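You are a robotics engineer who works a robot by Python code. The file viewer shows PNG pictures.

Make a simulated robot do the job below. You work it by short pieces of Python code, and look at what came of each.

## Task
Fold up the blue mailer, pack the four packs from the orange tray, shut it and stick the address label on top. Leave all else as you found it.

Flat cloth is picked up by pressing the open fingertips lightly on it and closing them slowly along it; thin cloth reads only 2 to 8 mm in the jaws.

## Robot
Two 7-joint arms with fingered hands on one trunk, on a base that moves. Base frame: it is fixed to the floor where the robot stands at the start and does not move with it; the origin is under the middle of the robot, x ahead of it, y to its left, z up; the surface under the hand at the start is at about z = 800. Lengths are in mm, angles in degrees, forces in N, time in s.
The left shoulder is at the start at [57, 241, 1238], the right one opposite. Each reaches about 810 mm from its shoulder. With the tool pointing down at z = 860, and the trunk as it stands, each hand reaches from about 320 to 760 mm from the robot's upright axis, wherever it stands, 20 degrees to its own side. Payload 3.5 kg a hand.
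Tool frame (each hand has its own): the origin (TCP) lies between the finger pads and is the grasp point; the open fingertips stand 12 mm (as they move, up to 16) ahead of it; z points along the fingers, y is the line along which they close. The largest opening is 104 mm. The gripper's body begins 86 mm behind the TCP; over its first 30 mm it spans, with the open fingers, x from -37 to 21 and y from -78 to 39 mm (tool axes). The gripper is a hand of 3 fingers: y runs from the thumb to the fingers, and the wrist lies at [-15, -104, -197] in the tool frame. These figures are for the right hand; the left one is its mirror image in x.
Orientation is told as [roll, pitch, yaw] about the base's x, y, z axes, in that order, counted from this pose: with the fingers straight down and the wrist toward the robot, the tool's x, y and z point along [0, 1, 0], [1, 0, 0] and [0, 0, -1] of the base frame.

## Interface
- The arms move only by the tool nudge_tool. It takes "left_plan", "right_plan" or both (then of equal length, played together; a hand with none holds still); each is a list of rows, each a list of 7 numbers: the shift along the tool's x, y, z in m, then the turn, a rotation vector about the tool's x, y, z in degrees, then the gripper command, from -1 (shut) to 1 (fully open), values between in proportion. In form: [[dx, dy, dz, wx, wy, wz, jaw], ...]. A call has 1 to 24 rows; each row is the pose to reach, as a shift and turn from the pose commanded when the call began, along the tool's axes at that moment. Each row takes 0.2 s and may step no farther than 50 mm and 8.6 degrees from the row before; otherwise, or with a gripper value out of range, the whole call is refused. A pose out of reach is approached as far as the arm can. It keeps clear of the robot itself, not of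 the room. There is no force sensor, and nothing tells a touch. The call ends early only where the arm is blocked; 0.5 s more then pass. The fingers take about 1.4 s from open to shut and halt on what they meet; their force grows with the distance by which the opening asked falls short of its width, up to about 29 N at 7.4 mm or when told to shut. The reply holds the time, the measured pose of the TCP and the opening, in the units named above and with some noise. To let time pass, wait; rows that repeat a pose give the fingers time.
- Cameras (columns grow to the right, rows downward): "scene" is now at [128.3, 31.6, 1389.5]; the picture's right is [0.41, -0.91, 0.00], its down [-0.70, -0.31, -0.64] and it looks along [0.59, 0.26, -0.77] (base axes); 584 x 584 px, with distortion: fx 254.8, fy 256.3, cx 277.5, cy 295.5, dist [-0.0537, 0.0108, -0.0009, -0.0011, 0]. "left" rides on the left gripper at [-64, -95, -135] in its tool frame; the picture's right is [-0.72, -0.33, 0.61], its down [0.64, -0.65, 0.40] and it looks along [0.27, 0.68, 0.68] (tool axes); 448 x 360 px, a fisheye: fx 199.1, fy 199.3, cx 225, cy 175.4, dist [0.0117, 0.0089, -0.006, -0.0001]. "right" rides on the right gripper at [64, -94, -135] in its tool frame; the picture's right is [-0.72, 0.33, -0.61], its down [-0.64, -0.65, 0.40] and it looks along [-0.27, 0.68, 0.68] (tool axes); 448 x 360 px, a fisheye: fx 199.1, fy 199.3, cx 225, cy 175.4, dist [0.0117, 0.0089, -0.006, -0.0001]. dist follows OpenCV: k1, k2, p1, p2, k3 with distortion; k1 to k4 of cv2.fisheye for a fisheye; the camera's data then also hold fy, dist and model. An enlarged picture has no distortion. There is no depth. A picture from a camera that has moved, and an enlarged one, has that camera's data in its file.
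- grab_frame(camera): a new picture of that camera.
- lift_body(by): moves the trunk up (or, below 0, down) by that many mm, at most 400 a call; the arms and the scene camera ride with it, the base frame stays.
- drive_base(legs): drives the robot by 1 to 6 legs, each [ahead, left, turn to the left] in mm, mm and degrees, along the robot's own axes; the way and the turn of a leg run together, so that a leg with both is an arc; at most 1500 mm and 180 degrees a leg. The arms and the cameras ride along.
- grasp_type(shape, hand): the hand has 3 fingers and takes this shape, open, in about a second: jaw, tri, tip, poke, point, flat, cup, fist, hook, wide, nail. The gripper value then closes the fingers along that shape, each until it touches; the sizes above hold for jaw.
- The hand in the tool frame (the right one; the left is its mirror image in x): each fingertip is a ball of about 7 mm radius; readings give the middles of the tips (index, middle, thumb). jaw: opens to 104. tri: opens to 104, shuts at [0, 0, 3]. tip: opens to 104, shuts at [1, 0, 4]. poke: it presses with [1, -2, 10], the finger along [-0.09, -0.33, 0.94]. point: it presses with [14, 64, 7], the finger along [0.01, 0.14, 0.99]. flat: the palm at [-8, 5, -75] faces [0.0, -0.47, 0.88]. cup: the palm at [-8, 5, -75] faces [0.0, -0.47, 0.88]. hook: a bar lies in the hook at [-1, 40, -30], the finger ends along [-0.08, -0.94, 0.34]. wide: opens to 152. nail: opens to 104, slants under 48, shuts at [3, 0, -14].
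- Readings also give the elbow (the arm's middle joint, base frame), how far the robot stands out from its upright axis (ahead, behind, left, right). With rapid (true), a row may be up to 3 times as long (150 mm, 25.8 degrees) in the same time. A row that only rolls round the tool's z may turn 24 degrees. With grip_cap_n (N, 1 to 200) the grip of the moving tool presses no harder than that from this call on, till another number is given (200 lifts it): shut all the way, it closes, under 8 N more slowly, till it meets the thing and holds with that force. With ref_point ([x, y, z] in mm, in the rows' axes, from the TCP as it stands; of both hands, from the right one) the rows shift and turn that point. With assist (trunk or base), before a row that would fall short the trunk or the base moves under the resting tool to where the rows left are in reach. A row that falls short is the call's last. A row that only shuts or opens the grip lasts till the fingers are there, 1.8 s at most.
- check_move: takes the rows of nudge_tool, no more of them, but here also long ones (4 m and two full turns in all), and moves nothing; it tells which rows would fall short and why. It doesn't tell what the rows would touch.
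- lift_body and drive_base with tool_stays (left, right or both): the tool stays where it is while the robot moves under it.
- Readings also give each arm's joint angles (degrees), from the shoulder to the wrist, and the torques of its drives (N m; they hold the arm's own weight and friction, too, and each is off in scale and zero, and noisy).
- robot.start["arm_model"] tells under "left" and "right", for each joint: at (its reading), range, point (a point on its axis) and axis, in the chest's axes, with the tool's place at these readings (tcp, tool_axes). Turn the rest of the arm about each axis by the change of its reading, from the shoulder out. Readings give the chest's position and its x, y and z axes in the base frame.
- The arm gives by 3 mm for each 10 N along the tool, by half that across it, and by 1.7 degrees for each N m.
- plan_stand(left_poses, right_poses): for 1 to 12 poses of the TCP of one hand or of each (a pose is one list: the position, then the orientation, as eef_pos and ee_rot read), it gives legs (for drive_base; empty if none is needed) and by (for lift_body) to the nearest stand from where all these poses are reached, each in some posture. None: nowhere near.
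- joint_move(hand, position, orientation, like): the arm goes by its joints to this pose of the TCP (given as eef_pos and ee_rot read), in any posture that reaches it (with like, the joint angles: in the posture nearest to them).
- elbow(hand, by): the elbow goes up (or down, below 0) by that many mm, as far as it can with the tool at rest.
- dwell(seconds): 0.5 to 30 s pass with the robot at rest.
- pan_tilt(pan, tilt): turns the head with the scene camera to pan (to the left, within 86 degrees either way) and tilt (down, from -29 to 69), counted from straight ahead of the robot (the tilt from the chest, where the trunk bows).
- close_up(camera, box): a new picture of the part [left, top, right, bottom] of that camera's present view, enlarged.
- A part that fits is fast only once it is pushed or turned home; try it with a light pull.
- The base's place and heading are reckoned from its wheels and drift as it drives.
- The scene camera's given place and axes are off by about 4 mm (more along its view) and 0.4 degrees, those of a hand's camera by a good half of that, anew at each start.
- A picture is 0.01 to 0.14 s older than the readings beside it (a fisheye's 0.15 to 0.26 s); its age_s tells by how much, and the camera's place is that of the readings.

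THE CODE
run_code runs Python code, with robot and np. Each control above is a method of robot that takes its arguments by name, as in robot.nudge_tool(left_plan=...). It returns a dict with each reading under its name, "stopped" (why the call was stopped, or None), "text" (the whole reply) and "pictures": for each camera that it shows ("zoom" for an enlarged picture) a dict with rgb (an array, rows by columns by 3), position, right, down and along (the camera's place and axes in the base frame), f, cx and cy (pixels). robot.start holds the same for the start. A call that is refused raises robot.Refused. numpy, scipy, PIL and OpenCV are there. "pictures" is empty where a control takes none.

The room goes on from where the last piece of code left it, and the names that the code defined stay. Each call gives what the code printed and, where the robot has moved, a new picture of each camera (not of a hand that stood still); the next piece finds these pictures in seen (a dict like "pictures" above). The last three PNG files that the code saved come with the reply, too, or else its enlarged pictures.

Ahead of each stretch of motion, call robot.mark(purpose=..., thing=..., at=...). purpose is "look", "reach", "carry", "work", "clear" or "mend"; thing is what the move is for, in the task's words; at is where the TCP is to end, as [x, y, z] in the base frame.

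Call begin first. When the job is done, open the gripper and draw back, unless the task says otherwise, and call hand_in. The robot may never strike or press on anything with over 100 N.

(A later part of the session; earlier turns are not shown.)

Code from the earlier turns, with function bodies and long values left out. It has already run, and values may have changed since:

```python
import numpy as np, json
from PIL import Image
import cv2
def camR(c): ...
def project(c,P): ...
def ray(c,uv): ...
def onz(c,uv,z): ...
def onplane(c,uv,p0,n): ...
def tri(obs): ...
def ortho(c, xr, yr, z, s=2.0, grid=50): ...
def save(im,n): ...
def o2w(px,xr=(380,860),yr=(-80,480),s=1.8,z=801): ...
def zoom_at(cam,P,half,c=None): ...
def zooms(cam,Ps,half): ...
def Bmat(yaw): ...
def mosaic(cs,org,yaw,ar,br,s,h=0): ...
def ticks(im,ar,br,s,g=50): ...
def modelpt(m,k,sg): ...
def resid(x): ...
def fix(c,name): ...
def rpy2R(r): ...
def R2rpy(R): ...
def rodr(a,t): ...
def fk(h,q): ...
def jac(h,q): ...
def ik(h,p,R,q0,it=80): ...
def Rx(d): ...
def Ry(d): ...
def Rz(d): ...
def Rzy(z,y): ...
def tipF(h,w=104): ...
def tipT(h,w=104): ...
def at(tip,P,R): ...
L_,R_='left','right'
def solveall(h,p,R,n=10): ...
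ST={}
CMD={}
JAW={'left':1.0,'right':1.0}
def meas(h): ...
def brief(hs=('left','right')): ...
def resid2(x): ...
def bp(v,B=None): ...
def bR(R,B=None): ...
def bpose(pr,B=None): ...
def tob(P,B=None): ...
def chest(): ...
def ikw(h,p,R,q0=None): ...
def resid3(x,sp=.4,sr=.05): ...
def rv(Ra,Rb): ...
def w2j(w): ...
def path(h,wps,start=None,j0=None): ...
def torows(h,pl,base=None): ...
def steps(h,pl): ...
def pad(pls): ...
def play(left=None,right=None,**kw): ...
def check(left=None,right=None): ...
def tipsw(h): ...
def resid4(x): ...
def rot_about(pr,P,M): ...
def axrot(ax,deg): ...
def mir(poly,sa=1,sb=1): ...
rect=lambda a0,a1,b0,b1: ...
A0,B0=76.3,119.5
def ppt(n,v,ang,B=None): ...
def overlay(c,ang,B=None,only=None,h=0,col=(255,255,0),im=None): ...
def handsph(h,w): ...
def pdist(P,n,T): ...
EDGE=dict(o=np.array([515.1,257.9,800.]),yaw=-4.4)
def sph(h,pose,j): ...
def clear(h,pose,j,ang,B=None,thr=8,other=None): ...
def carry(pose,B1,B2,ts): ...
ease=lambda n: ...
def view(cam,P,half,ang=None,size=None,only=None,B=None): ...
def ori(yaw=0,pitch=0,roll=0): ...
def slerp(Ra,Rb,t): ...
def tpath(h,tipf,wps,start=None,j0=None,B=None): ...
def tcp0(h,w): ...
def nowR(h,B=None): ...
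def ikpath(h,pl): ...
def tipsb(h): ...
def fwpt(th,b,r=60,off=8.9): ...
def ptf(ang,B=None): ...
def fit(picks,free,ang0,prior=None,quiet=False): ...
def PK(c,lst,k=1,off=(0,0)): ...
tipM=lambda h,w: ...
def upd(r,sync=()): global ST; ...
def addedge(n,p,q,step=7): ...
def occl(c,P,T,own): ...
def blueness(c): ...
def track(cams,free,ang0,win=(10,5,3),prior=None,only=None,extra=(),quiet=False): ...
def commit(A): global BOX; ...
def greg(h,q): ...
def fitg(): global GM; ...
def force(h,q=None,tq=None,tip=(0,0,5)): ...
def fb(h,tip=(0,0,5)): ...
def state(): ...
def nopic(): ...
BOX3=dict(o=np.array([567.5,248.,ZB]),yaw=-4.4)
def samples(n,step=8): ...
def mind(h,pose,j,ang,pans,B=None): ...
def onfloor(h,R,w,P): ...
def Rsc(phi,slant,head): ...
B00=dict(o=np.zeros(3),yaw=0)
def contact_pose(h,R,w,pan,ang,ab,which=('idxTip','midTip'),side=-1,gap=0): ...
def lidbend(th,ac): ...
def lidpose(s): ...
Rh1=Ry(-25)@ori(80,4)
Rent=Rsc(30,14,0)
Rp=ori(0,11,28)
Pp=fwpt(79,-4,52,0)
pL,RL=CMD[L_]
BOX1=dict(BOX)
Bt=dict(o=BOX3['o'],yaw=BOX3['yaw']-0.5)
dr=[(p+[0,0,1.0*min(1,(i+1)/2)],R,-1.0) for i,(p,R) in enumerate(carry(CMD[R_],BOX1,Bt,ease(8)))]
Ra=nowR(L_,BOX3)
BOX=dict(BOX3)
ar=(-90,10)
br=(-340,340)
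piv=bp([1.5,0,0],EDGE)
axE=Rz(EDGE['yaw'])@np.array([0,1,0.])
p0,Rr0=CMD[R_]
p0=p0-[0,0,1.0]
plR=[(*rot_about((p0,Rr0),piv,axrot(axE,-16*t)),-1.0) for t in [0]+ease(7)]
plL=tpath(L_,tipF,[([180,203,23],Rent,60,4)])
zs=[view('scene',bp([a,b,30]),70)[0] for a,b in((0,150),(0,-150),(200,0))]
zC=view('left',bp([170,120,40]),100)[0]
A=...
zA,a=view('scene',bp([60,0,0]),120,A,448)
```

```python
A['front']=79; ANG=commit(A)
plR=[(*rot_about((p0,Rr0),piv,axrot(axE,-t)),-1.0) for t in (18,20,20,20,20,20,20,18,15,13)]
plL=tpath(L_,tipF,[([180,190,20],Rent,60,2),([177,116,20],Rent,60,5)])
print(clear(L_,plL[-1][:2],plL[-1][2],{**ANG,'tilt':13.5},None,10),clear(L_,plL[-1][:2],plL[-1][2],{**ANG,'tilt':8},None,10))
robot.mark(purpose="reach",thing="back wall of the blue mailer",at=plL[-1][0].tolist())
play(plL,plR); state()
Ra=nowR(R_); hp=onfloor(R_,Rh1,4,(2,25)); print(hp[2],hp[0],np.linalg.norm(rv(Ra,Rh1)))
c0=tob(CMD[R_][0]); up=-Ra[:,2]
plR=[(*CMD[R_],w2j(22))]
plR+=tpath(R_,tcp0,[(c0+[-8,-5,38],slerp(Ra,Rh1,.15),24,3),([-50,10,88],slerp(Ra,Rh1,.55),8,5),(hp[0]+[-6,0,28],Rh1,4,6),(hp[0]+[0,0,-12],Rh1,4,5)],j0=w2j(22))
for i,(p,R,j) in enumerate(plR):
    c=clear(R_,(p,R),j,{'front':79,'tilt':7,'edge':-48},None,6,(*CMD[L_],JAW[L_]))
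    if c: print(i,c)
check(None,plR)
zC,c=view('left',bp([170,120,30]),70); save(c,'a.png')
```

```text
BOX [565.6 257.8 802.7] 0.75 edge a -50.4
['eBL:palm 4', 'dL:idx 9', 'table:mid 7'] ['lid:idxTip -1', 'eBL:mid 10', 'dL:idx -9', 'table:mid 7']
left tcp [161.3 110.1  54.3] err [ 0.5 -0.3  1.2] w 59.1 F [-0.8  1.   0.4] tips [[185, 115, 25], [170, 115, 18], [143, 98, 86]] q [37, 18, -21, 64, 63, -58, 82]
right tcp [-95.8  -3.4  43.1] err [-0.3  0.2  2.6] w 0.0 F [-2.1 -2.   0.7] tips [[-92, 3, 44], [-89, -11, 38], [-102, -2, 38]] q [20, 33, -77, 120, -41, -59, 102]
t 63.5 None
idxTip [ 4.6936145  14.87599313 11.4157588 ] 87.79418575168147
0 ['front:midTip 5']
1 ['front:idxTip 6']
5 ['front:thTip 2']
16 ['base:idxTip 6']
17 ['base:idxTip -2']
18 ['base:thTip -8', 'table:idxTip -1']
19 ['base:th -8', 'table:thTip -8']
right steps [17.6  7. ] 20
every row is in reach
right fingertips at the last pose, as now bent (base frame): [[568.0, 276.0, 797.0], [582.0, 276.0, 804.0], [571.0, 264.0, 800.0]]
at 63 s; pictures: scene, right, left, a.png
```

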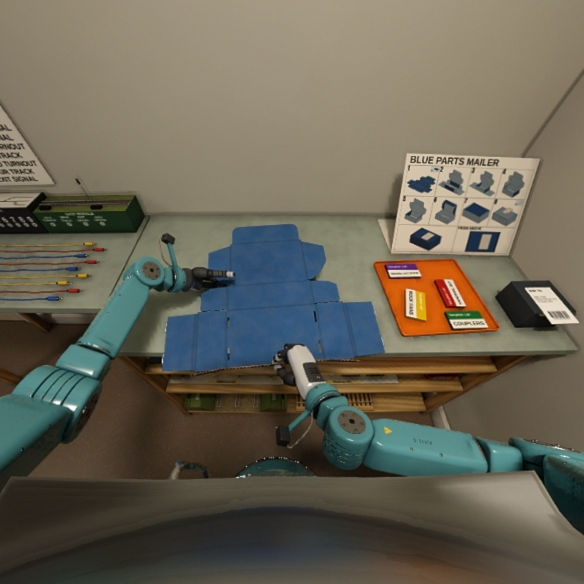

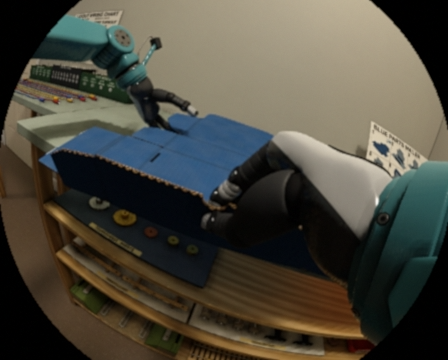

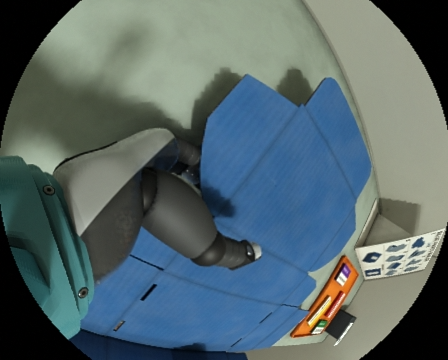

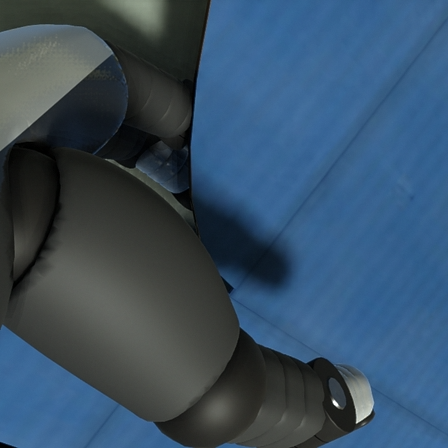

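```python
plR=[(*CMD[R_],w2j(22))]
plR+=tpath(R_,tcp0,[(c0+[-8,-5,42],slerp(Ra,Rh1,.15),24,3),([-50,10,94],slerp(Ra,Rh1,.55),8,5),(hp[0]+[-6,0,28],Rh1,4,6),(hp[0]+[0,0,-12],Rh1,4,5)],j0=w2j(22))
robot.mark(purpose="reach",thing="floor of the blue mailer",at=plR[-1][0].tolist())
play(None,plR); state(); print(ST['right_fingertips'])
zs=[view('scene',bp([a,b,30]),70)[0] for a,b in((0,150),(0,-150),(200,0))]
zC=view('left',bp([170,120,40]),100)[0]
A=track(zs+[zC],['da','db','dyaw','front','tilt','roll','back','lid','dL'],{'front':79,'tilt':0,'edge':-48,'back':18,'lid':0},win=(20,10,5,3),prior={'front':5})
zA,a=view('scene',bp([60,0,0]),120,A,448); save(np.hstack([a,overlay(zC,A)]),'a.png')
```

```text
left tcp [160.1 109.5  53.7] err [-0.6 -1.   0.6] w 60.2 F [-0.   0.3  2.9] tips [[185, 114, 23], [169, 114, 16], [142, 98, 85]] q [37, 18, -21, 64, 63, -58, 82]
right tcp [ 4.1 17.5 13.8] err [-0.6  2.6 14.4] w 3.3 F [  5.4   4.  -29.7] tips [[0, 25, 9], [17, 25, 16], [5, 10, 11]] q [74, 24, -113, 94, 14, -20, 30]
t 69.0 None
[[6.7, 5.8, 2.8], [-10.9, 8.8, 4.2], [-1.1, -7.5, 2.8]]
{'da': '0.6±0.2', 'db': '-1.8±0.3', 'dyaw': '-0.5±0.1', 'front': '78.5±0.4', 'tilt': '0.1±0.2', 'roll': '0.2±0.1', 'back': '15.2±0.6', 'lid': '2.9±0.6', 'dL': '7.7±1.0'} [(90, 0.21), (52, 0.43), (127, 0.17), (67, 0.53)]
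at 69 s; pictures: scene, right, a.png
```

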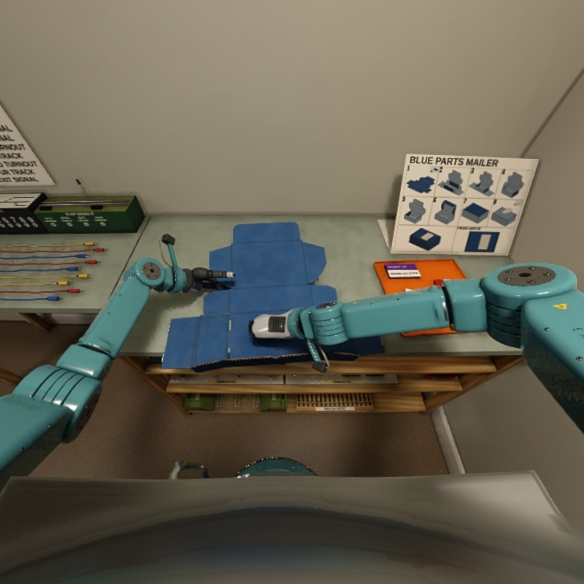

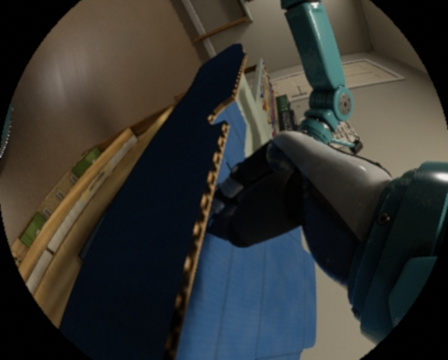

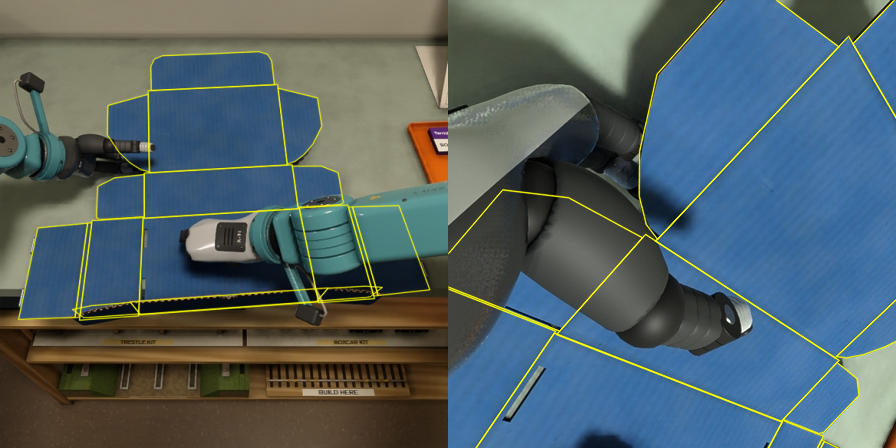

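```python
ANG=commit(A)
def lidbend(th,ac): return min(th,56)*(ac-151.5)/(ac-A0)*0.9
def jointpath(h,prs,ns):
    """prs: list of ((p,R) in the box frame, w); fingertip-smooth path"""
    return tpath(h,tipF,[(p+R@tipF(h,w),R,w,n) for ((p,R),w),n in zip(prs,ns)])
S2=[(28,175,112,38,12,-2,58),(40,174,112,50,10,-4,56),(52,173,111,61,8,-7,53),(65,173,110,72,6,-10,50),(78,172,109,83,4,-13,48),(92,171,108,93,2,-16,46)]
plL=jointpath(L_,[lidpose(s)[:2] for s in S2],[2]*6)
robot.mark(purpose="work",thing="back wall of the blue mailer",at=plL[-1][0].tolist())
print(steps(L_,plL))
play(plL,None); state()
zs=[view('scene',bp([a,b,hh]),70)[0] for a,b,hh in((0,150,30),(0,-150,30),(60,0,170))]
A=track(zs,['da','db','dyaw','front','tilt','roll','back','lid','dL'],{'front':79,'tilt':0,'edge':-48,'back':90,'lid':10},win=(20,10,5,3),prior={'front':5,'tilt':2,'roll':2})
zA,a=view('scene',bp([30,0,80]),120,A); save(a,'a.png')
```

```text
BOX [566.3 255.9 802.7] 0.29 edge a -51.2
(np.float64(11.41378885671447), np.float64(6.112653205663977))
left tcp [ 49.3 109.7  99. ] err [0.6 0.1 2.6] w 45.7 F [-3.6 -0.  -0. ] tips [[79, 105, 105], [79, 109, 89], [19, 106, 96]] q [8, 21, -11, 93, 92, -36, 4]
right tcp [ 4.  20.5 13. ] err [ 0.1  3.7 13.6] w 3.6 F [  3.6   1.5 -28.1] tips [[0, 27, 9], [17, 28, 15], [5, 13, 10]] q [74, 23, -113, 94, 14, -19, 30]
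t 71.9 None
{'da': '0.1±0.3', 'db': '0.2±0.3', 'dyaw': '-0.1±0.1', 'front': '78.1±0.4', 'tilt': '-0.3±0.3', 'roll': '0.1±0.1', 'back': '91.0±0.3', 'lid': '3.5±0.4', 'dL': '2.8±0.6'} [(77, 0.41), (51, 0.32), (74, 0.12)]
at 72 s; pictures: scene, left, a.png
```

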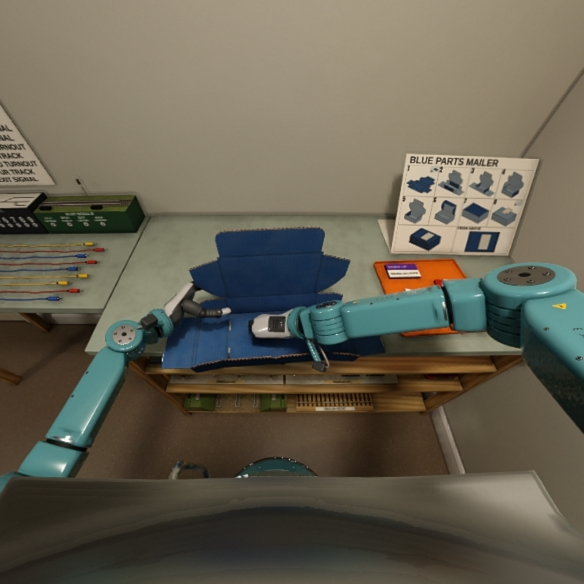

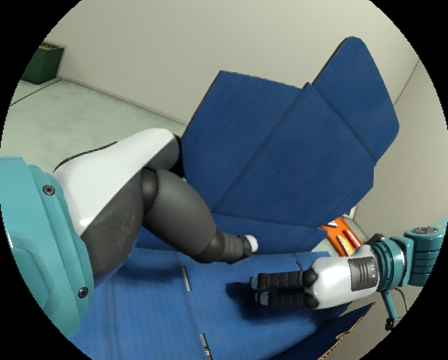

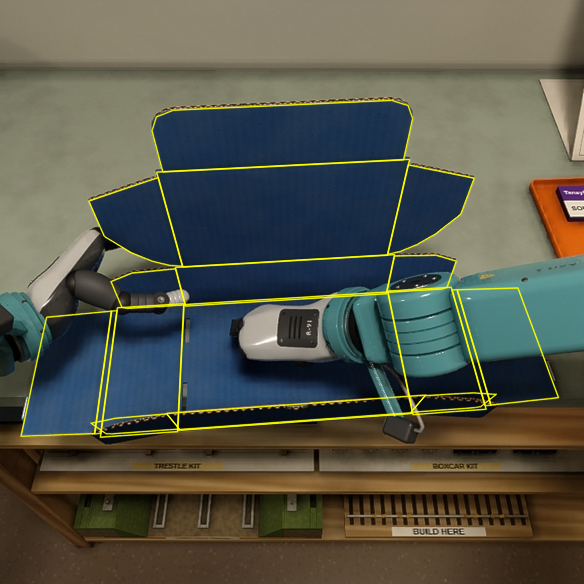

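```python
ANG=commit(A)
def lidpose2(th,lid,ac,bc,phi,hd,w,gap=0):
    A={'front':79,'back':th,'lid':lid}
    return contact_pose(L_,Rsc(phi,0,hd),w,'lid',A,(ac,bc),gap=gap),w,A
S3=[(104,4,168,107,98,-19,44),(117,4,166,106,103,-23,42),(130,0,164,104,107,-27,40)]
plL=jointpath(L_,[lidpose2(*s)[:2] for s in S3],[2,2,3])
ti=np.array([6,9,3.5]); tipI=lambda h,w:ti
Pi=tob(CMD[R_][0]+CMD[R_][1]@ti); print(Pi)
Rh3=Ry(-39)@ori(80,2)
plR=tpath(R_,tipI,[(Pi,Rh3,None,4)])
pm=(meas(R_)[0]-CMD[R_][0]+plR[-1][0],plR[-1][1])
for s in S3:
    pr,w,A=lidpose2(*s); print(s[0],clear(L_,bpose(pr),w2j(w),A,None,6,(*pm,w2j(4))),clear(R_,pm,w2j(4),A,None,6))
check(plL,plR)
play(plL,plR); state()
zs=[view('scene',bp([a,b,hh]),70)[0] for a,b,hh in((0,150,30),(0,-150,30),(-60,0,150))]
zC=view('left',bp([20,120,50]),100)[0]
A=track(zs+[zC],['da','db','dyaw','tilt','roll','back','lid','dL'],{'front':78,'tilt':0,'edge':-48,'back':128,'lid':2},win=(15,8,5,3),prior={'front':5,'tilt':2,'roll':2})
zA,a=view('scene',bp([-20,0,80]),120,A,448); save(np.hstack([a,overlay(zC,A)]),'a.png')
```

```text
BOX [566.3 256.2 802.7] 0.22 edge a -51.2
[ 1.04540242 26.61947636 -5.        ]
104 ['back:midTip 4', 'lid:midTip 0', 'dL:midTip 0'] ['base:idxTip 2', 'table:idxTip 4']
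117 ['back:midTip 3', 'lid:midTip 0', 'dL:midTip 0'] ['base:idxTip 2', 'table:idxTip 4']
130 ['back:midTip 2', 'lid:midTip -0', 'dL:palm -1'] ['base:idxTip 2', 'lid:wrist -5', 'tuck:wrist -8', 'table:idxTip 4']
left steps [10.1  3.2] 7
right steps [0.4 3.5] 7
every row is in reach
left fingertips at the last pose, as now bent (base frame): [[596.0, 355.0, 884.0], [600.0, 363.0, 870.0], [539.0, 359.0, 862.0]]
right fingertips at the last pose, as now bent (base frame): [[567.0, 278.0, 798.0], [582.0, 279.0, 809.0], [571.0, 265.0, 802.0]]
left tcp [  1.5 104.8  70.6] err [-0.2 -1.1  1.7] w 39.7 F [-2.1  0.1 -2.1] tips [[27, 98, 82], [32, 106, 67], [-24, 102, 61]] q [-3, 19, -9, 100, 90, -31, -17]
right tcp [ 0.1 17.8 14. ] err [-2.3  1.2 13.8] w 5.2 F [  7.6   6.  -31.5] tips [[-2, 27, 9], [12, 25, 19], [1, 6, 11]] q [62, 26, -104, 99, -9, -31, 30]
t 73.8 None
{'da': '0.2±0.1', 'db': '-0.5±0.6', 'dyaw': '0.1±0.1', 'tilt': '-0.1±0.1', 'roll': '0.1±0.1', 'back': '127.4±0.3', 'lid': '3.7±0.4', 'dL': '1.4±0.6'} [(82, 0.42), (59, 0.27), (94, 0.36), (5, 1.53)]
at 74 s; pictures: scene, right, left, a.png
```

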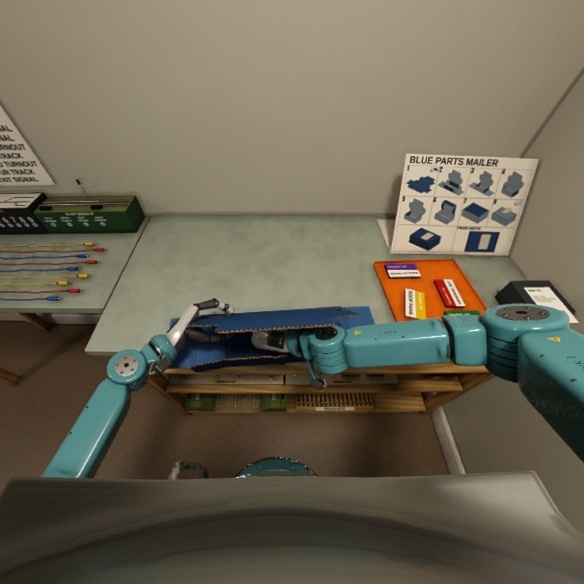

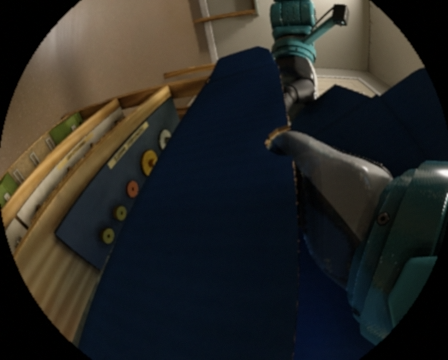

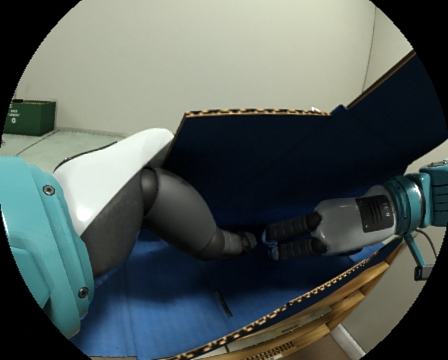

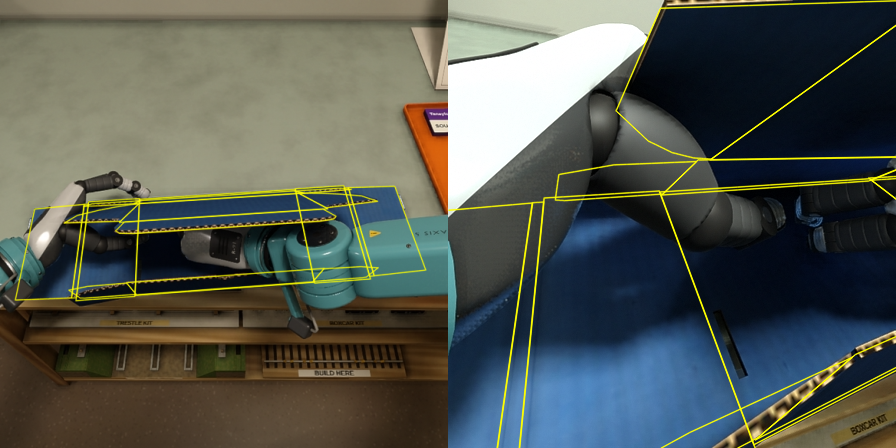

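```python
ANG=commit(A)
plL=jointpath(L_,[lidpose2(139,-3,163,104,107,-27,40)[:2]],[3])
play(plL,None); state()
zs=[view('scene',bp([a,b,hh]),70)[0] for a,b,hh in((0,150,30),(0,-150,30),(-60,0,150))]
A=track(zs,['da','db','dyaw','tilt','roll','back','lid','dL','tuck'],{'front':78,'tilt':0,'edge':-48,'back':134,'lid':0},win=(15,8,5,3),prior={'front':5,'tilt':1,'roll':1})
zA,a=view('scene',bp([-20,0,80]),100,A); save(a,'a.png')
```

```text
BOX [566.6 255.7 802.7] 0.27 edge a -51.5
left tcp [ -8.5 106.1  63.1] err [-1.2  0.1  2.7] w 40.1 F [-3.3 -1.2 -4.1] tips [[17, 99, 75], [23, 108, 61], [-34, 103, 53]] q [-4, 18, -9, 100, 92, -31, -20]
right tcp [ 0.7 17.7 15.2] err [-1.5  0.6 15. ] w 3.9 F [  9.1   7.8 -32.4] tips [[-1, 27, 10], [13, 25, 20], [1, 7, 10]] q [62, 26, -104, 99, -10, -31, 30]
t 74.9 None
{'da': '0.2±0.1', 'db': '0.1±0.4', 'dyaw': '-0.1±0.1', 'tilt': '-0.0±0.1', 'roll': '0.0±0.1', 'back': '134.7±0.2', 'lid': '-2.6±0.4', 'dL': '0.6±0.7', 'tuck': '-0.9±0.7'} [(81, 0.43), (73, 0.33), (112, 0.4)]
at 75 s; pictures: scene, left, a.png
```

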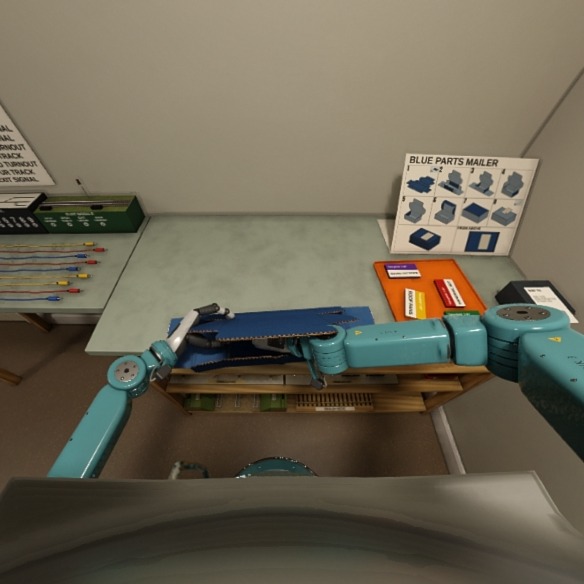

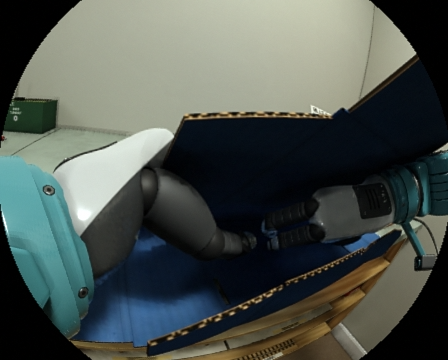

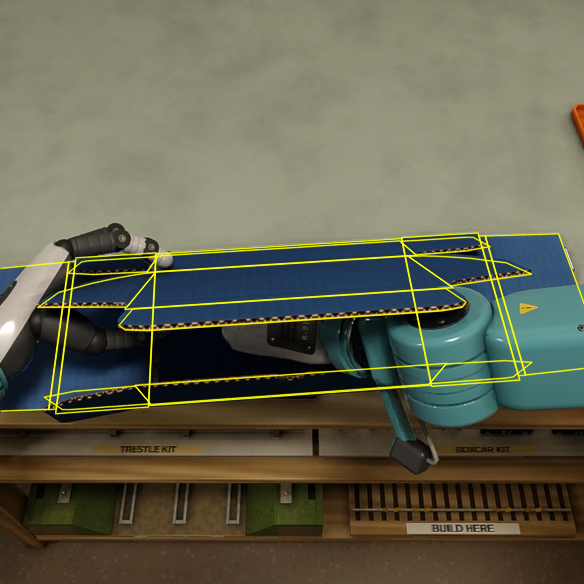

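```python
ANG=commit(A)
for i in range(2):
    upd(robot.dwell(seconds=3)); print(fb(L_,(0,27,5)),ST['left_joint torques'])
S4=[(118,3,165,106,103,-24,42),(95,3,167,109,96,-22,44),(68,0,168,118,86,-22,46)]
plL=jointpath(L_,[lidpose2(*s)[:2] for s in S4],[2,2,4])
robot.mark(purpose="clear",thing="back wall of the blue mailer",at=plL[-1][0].tolist())
play(plL,None); state()
zs=[view('scene',bp([a,b,hh]),70)[0] for a,b,hh in((0,150,30),(0,-150,30),(100,0,170))]
A=track(zs,['da','db','dyaw','front','back','lid','dL','tuck'],{'front':78,'edge':-48,'back':76,'lid':0},win=(20,10,5,3),prior={'front':5})
zA,a=view('scene',bp([30,0,80]),110,A); save(a,'a.png')
```

```text
BOX [566.8 255.8 802.7] 0.19 edge a -51.7
[-5.   0.5 -4.1] [1.17, 3.05, 0.32, 3.53, -0.03, -0.92, -0.04]
[-4.3  0.7 -4.4] [1.29, 2.91, 0.68, 3.19, -0.06, -0.78, -0.06]
left tcp [ 91.4 118.7  85.2] err [ 0.4 -1.6 -0.1] w 43.2 F [ 0.1  0.5 -0.5] tips [[120, 113, 87], [121, 119, 71], [61, 117, 85]] q [20, 23, -15, 83, 83, -42, 16]
right tcp [ 2.4 22.5 13.2] err [ 0.4  5.5 13. ] w 4.1 F [  3.6  -1.3 -28.5] tips [[1, 33, 8], [14, 29, 18], [4, 14, 9]] q [62, 26, -104, 99, -10, -30, 30]
t 83.5 None
{'da': '0.0±0.2', 'db': '0.6±0.2', 'dyaw': '0.0±0.0', 'front': '78.1±0.3', 'back': '71.9±0.4', 'lid': '-0.0±0.7', 'dL': '3.5±1.3', 'tuck': '-1.9±1.6'} [(82, 0.34), (46, 0.33), (104, 0.3)]
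at 84 s; pictures: scene, right, left, a.png
```

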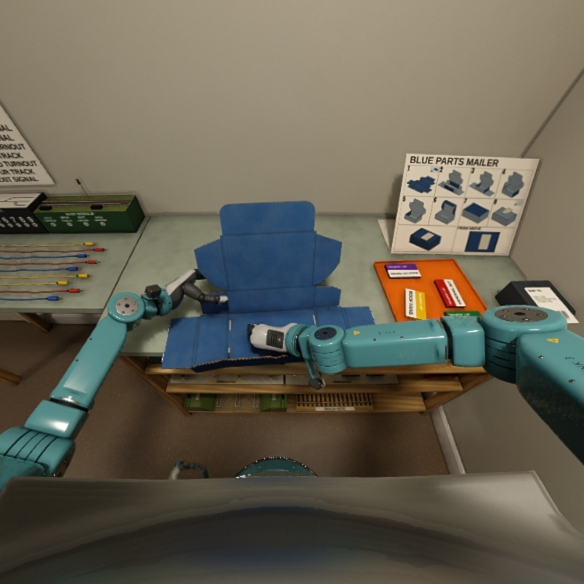

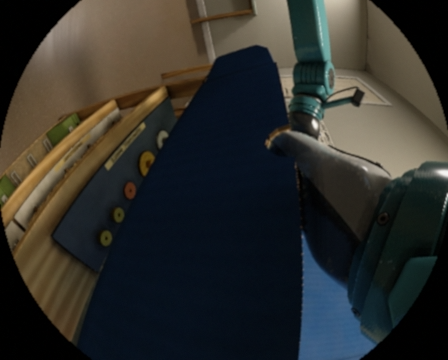

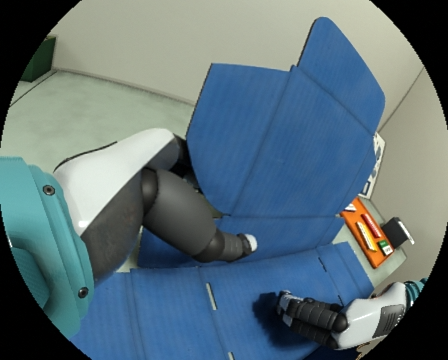

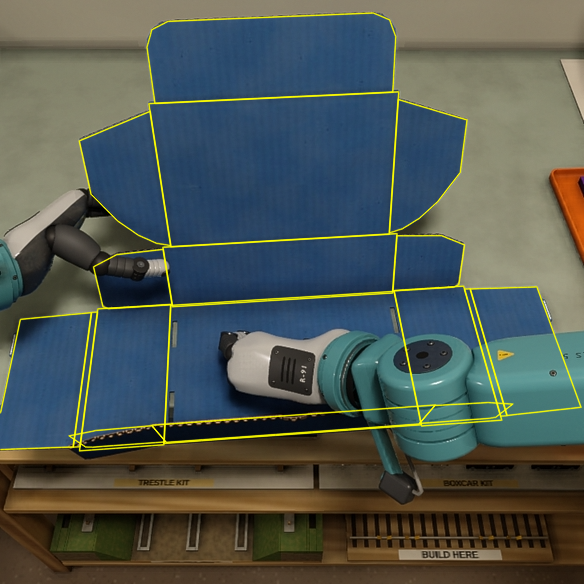

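```python
ANG=commit(A); ANG={'front':78,'back':72,'dL':3}
def touch(h,R,w,pan,ang,ab,tip=None,side=-1,gap=0,parts=('idx','mid')):
    """box-frame pose: the named fingers just touch the panel's face near flat place ab"""
    T=ptf(ang,B00); M,t=T[pan]; n=M[:,2]*side; P=M@np.array([*ab,-2.7 if side<0 else 0])+t
    S=[s for s in handsph(h,w) if s[0].replace('Tip','') in parts]; C=np.array([R@s[1] for s in S]); r=np.array([s[2] for s in S])
    mid=np.mean([R@s[1] for s in S if 'Tip' in s[0]],0); d=45.
    for k in range(40):
        g=(pdist(C+P+n*d-mid,pan,T)-r).min()-gap; d-=g
        if abs(g)<.05: break
    return P+n*d-mid,R
Re=Rsc(88,0,-28)
def earseq(h,pan,ab,seq,base,parts=('idx','mid')):
    out=[]
    for e,R,w,gap,n,dw in seq:
        A={**base,pan:e}; wall='back' if pan[1]=='B' else 'front'; A[wall]=base[wall]+dw
        out.append((touch(h,R,w,pan,A,ab,gap=gap,parts=parts),w,n,A))
    return out
ES=earseq(L_,'eBL',(113,168),[(0,Re,42,8,4,0),(25,Re,40,0,3,3),(55,Re,38,0,2,4),(85,Re,36,0,2,1),(112,Re,34,0,2,-2),(140,Re,34,0,3,-5)],ANG)
Rh4=Ry(-12)@ori(80,3); hp=onfloor(R_,Rh4,4,(0,-45))
for pr,w,n,A in ES: print(A['eBL'],(pr[0]+pr[1]@tipF(L_,w)).round(),clear(L_,bpose(pr),w2j(w),A,None,10,(*bpose(hp[:2]),w2j(4))))
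plL=tpath(L_,tipF,[([123,150,72],Re,44,3)]+[(pr[0]+pr[1]@tipF(L_,w),pr[1],w,n) for pr,w,n,A in ES[:1]]+[(ES[0][0][0]+Re@tipF(L_,42),Re,42,1)])
for i,(p,R,j) in enumerate(plL): print(i,clear(L_,(p,R),j,ANG,None,5),end='')
plR=tpath(R_,tcp0,[(tob(CMD[R_][0])+[0,-6,24],slerp(nowR(R_),Rh4,.2),4,2),(hp[0]+[0,4,10],Rh4,4,4),(hp[0]+[0,0,-7.5],Rh4,4,2)])
check(plL,plR); nopic()
```

```text
BOX [566.8 256.4 802.7] 0.22 edge a -51.7
0 [105. 168.  28.] ['eBL:idxTip 8']
25 [ 75. 168.  37.] ['eBL:idxTip -0']
55 [ 52. 157.  42.] ['eBL:idxTip -0']
85 [ 40. 135.  48.] ['eBL:idxTip 0']
112 [ 41. 109.  51.] ['eBL:idxTip -0']
140 [55. 85. 48.] ['eBL:idxTip -0']
0 []1 []2 []3 []4 []5 []6 []7 []left steps [17.1  2.1] 8
right steps [19.8  5.4] 8
every row is in reach
left fingertips at the last pose, as now bent (base frame): [[673.0, 419.0, 838.0], [674.0, 427.0, 823.0], [614.0, 423.0, 835.0]]
right fingertips at the last pose, as now bent (base frame): [[568.0, 211.0, 802.0], [584.0, 208.0, 806.0], [571.0, 192.0, 803.0]]
at 84 s; pictures: scene, n.png
```

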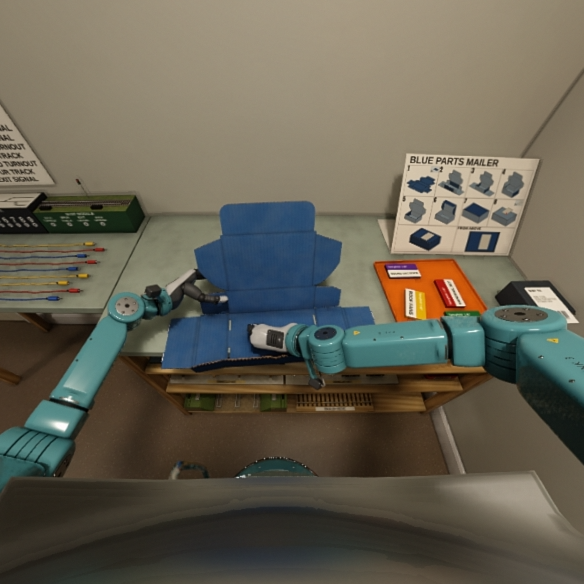

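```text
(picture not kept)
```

```python
plL=tpath(L_,tipF,[([123,150,72],Re,44,4)]+[(pr[0]+pr[1]@tipF(L_,w),pr[1],w,n) for pr,w,n,A in ES])
robot.mark(purpose="work",thing="back left ear of the blue mailer",at=plL[-1][0].tolist())
play(plL,plR); state()
def look(free,A0_,pts=((0,150,30),(0,-150,30),(100,0,170)),hand=(),win=(15,8,5,3),prior=None,half=70,show=((30,0,60),110),extra=()):
    global ZZ
    zs=[view('scene',bp(p),half)[0] for p in pts]; zh=[view(h,bp(p),hf)[0] for h,p,hf in hand]; ZZ=zs+zh
    A=track(zs+zh,free,A0_,win=win,prior=prior,extra=extra)
    zA,a=view('scene',bp(show[0]),show[1],A,None if not zh else 500)
    save(np.hstack([a]+[cv2.resize(overlay(z,A),(500,500)) for z in zh]),'a.png'); return A
A=look(['da','db','dyaw','front','back','lid','eBL'],{**ANG,'back':68,'eBL':133},hand=[('left',(40,90,40),80)],show=((30,80,40),70))
```

```text
left tcp [31.8 86.5 51.8] err [ 1.  -0.2 -0.6] w 33.5 F [ 0.6 -0.3 -1.2] tips [[55, 80, 56], [56, 88, 39], [7, 84, 51]] q [9, 22, -17, 95, 68, -37, 22]
right tcp [  3.4 -54.1  12.8] err [-0.2  1.   9.4] w 4.9 F [  4.1   5.  -22.5] tips [[0, -44, 9], [16, -47, 12], [3, -63, 9]] q [93, 23, -135, 92, 38, -1, 30]
t 88.0 None
{'da': '0.1±0.2', 'db': '-0.1±0.2', 'dyaw': '0.0±0.0', 'front': '77.9±0.2', 'back': '60.0±0.4', 'lid': '-1.0±0.7', 'eBL': '142.3±0.4'} [(83, 0.35), (60, 0.45), (121, 0.37), (6, 0.83)]
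at 88 s; pictures: scene, right, left, a.png
```

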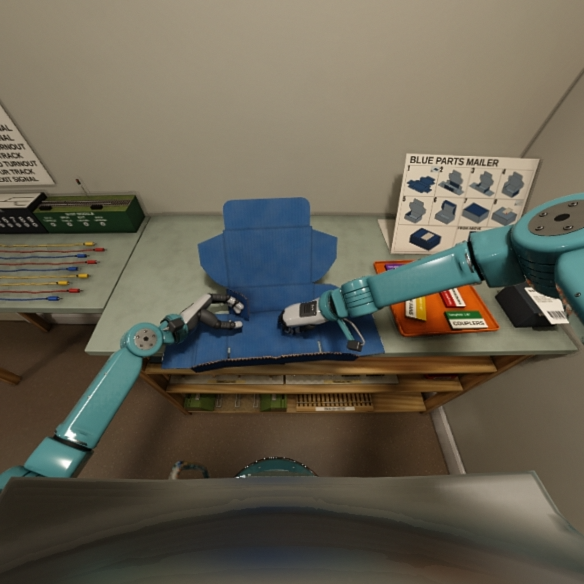

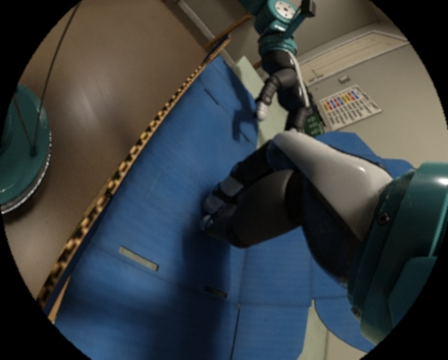

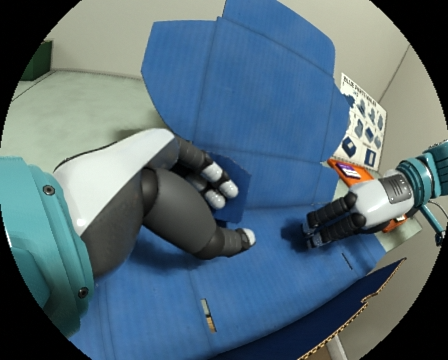

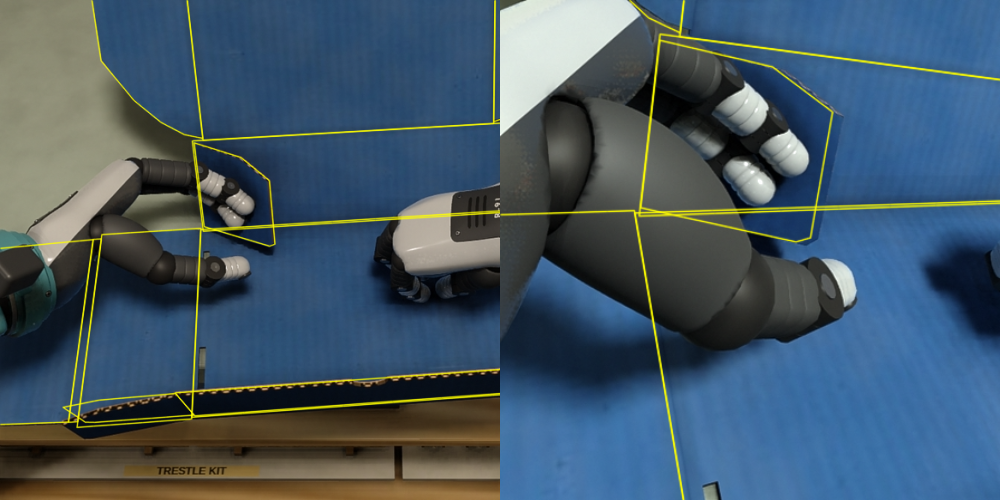

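```python
A=commit(A); ANG={'front':78,'back':72,'dL':3,'eBL':75}
Rf=ori(-68,12,0)
EF=earseq(L_,'eFL',(-113,168),[(0,Rf,30,9,4,0),(25,Rf,30,0,3,3),(55,Rf,30,0,2,4),(85,Rf,30,0,2,1),(112,ori(-75,14,0),30,0,2,-3),(138,ori(-82,16,3),30,0,3,-8)],ANG)
for pr,w,n,A in EF: print(A['eFL'],(pr[0]+pr[1]@tipF(L_,w)).round(),clear(L_,bpose(pr),w2j(w),A,None,10,(*meas(R_),w2j(4))))
Ra=nowR(L_); print(np.linalg.norm(rv(Ra,Rf)))
wp=[([38,128,49],Ra,34,2),([20,185,50],slerp(Ra,Rf,.15),32,3),([-50,222,45],slerp(Ra,Rf,.55),30,5),([-100,208,38],slerp(Ra,Rf,.85),30,4)]+[(pr[0]+pr[1]@tipF(L_,w),pr[1],w,n) for pr,w,n,A in EF]
wp[4]=(*wp[4][:3],2)
plL=tpath(L_,tipF,wp)
for i,(p,R,j) in enumerate(plL[:16]):
    c=clear(L_,(p,R),j,ANG,None,7)
    if c: print(i,c)
check(plL,None); ikpath(L_,plL); nopic()
```

```text
BOX [566.9 256.2 802.7] 0.24 edge a -51.8
0 [-122.  168.   26.] ['eFL:mid 9']
25 [-84. 174.  35.] ['eFL:mid 0']
55 [-53. 164.  39.] ['eFL:mid 0']
85 [-36. 142.  44.] ['eFL:idx -0']
112 [-34. 115.  48.] ['eFL:idx 0']
138 [-47.  90.  49.] ['eFL:idxTip 0']
86.13987985634577
0 ['eBL:idx -9']
1 ['eBL:idx -7']
2 ['eBL:idxTip 2']
14 ['eFL:mid 3']
left steps [24.8  6.9] 28
every row is in reach
left fingertips at the last pose, as now bent (base frame): [[511.0, 342.0, 851.0], [529.0, 345.0, 852.0], [511.0, 390.0, 839.0]]
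left ik worst err 0 min margin 20 end q [23, 44, -41, 108, 80, -49, -50]
at 88 s; pictures: scene, n.png
```

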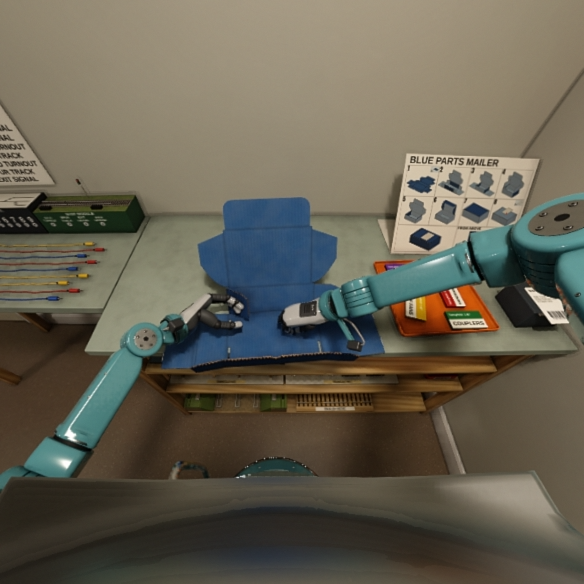

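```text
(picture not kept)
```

```python
robot.mark(purpose="work",thing="front left ear of the blue mailer",at=plL[-1][0].tolist())
play(plL,None); state()
A=look(['da','db','dyaw','front','back','lid','eBL','eFL'],{**ANG,'front':70,'eFL':133},hand=[('left',(0,100,40),95)],show=((0,80,40),70),win=(20,10,5,3))
```

```text
left tcp [-52.7 115.8  41.8] err [-0.4  3.8 -3.9] w 31.0 F [  5.8 -12.6   5. ] tips [[-56, 99, 43], [-37, 84, 46], [-55, 137, 32]] q [15, 35, -27, 107, 76, -60, -57]
right tcp [  5.9 -57.   17. ] err [ 2.5 -2.  13.6] w 2.9 F [ -1.5  10.  -24.8] tips [[2, -51, 14], [19, -50, 16], [4, -65, 14]] q [94, 23, -136, 92, 39, -2, 30]
t 94.4 None
{'da': '9.2±0.4', 'db': '5.7±1.6', 'dyaw': '2.9±0.1', 'front': '74.6±15.9', 'back': '55.8±4.6', 'lid': '64.6±6.0', 'eBL': '75.0±15.0', 'eFL': '135.8±4.8'} [(11, 0.41), (14, 0.39), (8, 0.29), (9, 0.26)]
at 96 s; pictures: scene, left, a.png
```

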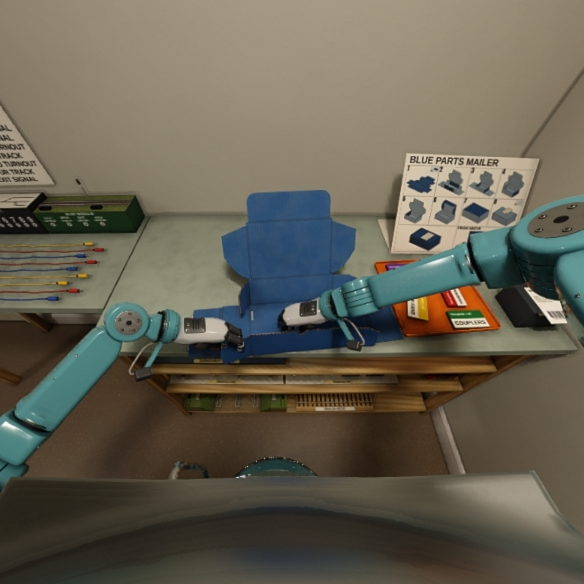

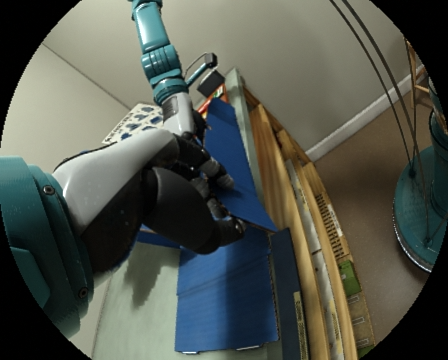

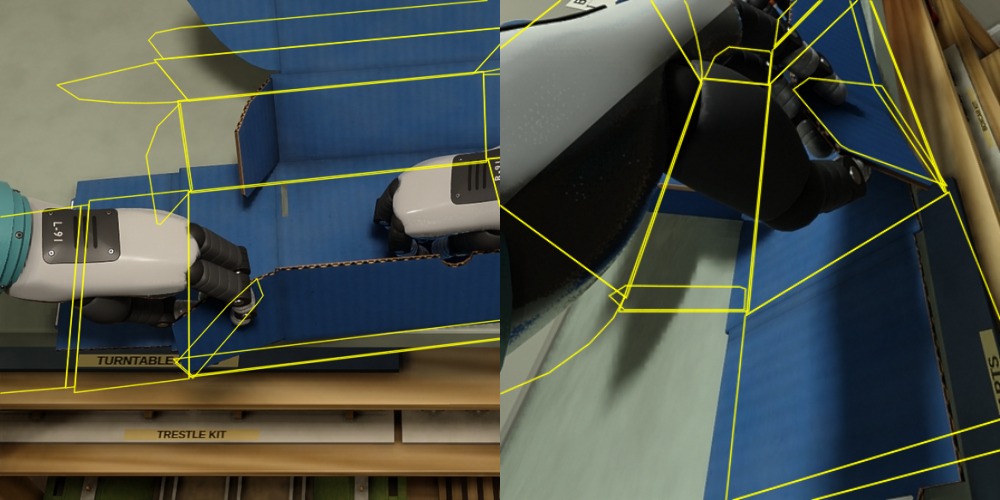

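```python
_,a=view('scene',bp([-50,100,40]),40,None,520); _,b=view('scene',bp([30,-330,10]),60,None,520); _,c=view('left',bp([-50,100,40]),55,None,520); _,d=view('right',bp([-50,60,40]),70,None,520)
save(np.vstack([np.hstack([a,b]),np.hstack([c,d])]),'a.png'); print(ST['left_fingertips'])
A=track([view('scene',bp(p),70)[0] for p in ((0,100,30),(0,-200,30),(120,-50,170))],['da','db','dyaw','front','back','lid','eBL','eFL','tilt','roll'],{**ANG,'da':20,'db':-55,'dyaw':2,'front':85,'eFL':0,'eBL':65,'back':70},win=(25,12,6,3),prior={'tilt':3,'roll':3})
zA,a=view('scene',bp([20,-50,60]),115,A); save(a,'b.png')
```

```text
[[-5.8, 16.3, 3.3], [11.1, 32.8, 6.0], [0.1, -23.1, 3.3]]
{'da': '28.3±0.3', 'db': '-60.2±0.2', 'dyaw': '1.0±0.1', 'front': '102.1±0.4', 'back': '61.4±0.5', 'lid': '-2.5±0.8', 'eBL': '71.0±0.3', 'eFL': '-18.1±0.8', 'tilt': '0.3±0.1', 'roll': '0.0±0.1'} [(89, 0.41), (40, 0.43), (113, 0.25)]
at 96 s; pictures: a.png, b.png
```

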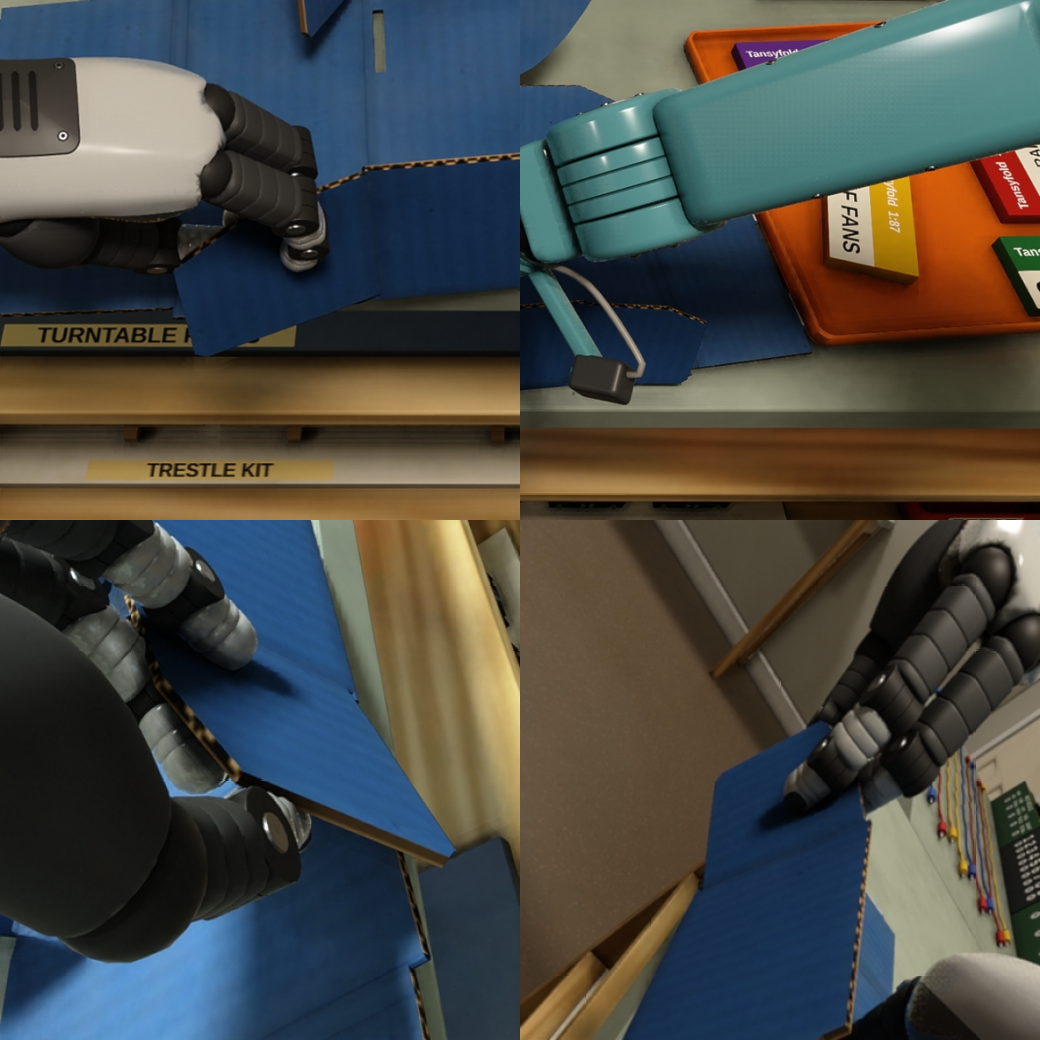

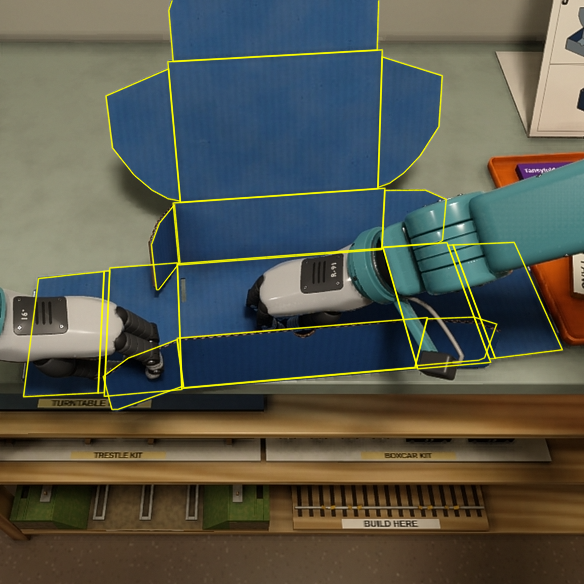

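```python
def drawhand(c,h,im,pose=None,w=None):
    nm,P,r=sph(h,pose or meas(h),(ST[h+'_grip_width'] if w is None else w)/52-1); uv=project(c,P); z=(P-c['position'])@np.array(c['along'])
    for q,rr,zz in zip(uv,r,z):
        if zz>20: cv2.circle(im,(int(q[0]),int(q[1])),int(c['f']*rr/zz),(0,255,0),1,cv2.LINE_AA)
    return im
z1,a=view('scene',meas(L_)[0]+[0,50,50],55); z2,b=view('scene',meas(R_)[0]+[0,-50,50],55)
save(np.hstack([drawhand(z1,L_,a.copy()),drawhand(z2,R_,b.copy())]),'a.png')
import glob
fs=sorted(glob.glob('pics/*scene*.png')); print(len(fs),fs[-3:])
i0=np.array(Image.open([f for f in fs if True][-8]))[240:350,360:520]; i1=np.array(Image.open(fs[-1]))[240:350,360:520]
save(cv2.resize(np.hstack([i0,i1]),None,fx=3.5,fy=3.5,interpolation=cv2.INTER_CUBIC),'b.png')
```

```text
127 ['pics/459_scene.png', 'pics/461_scene.png', 'pics/463_scene.png']
at 96 s; pictures: a.png, b.png
```

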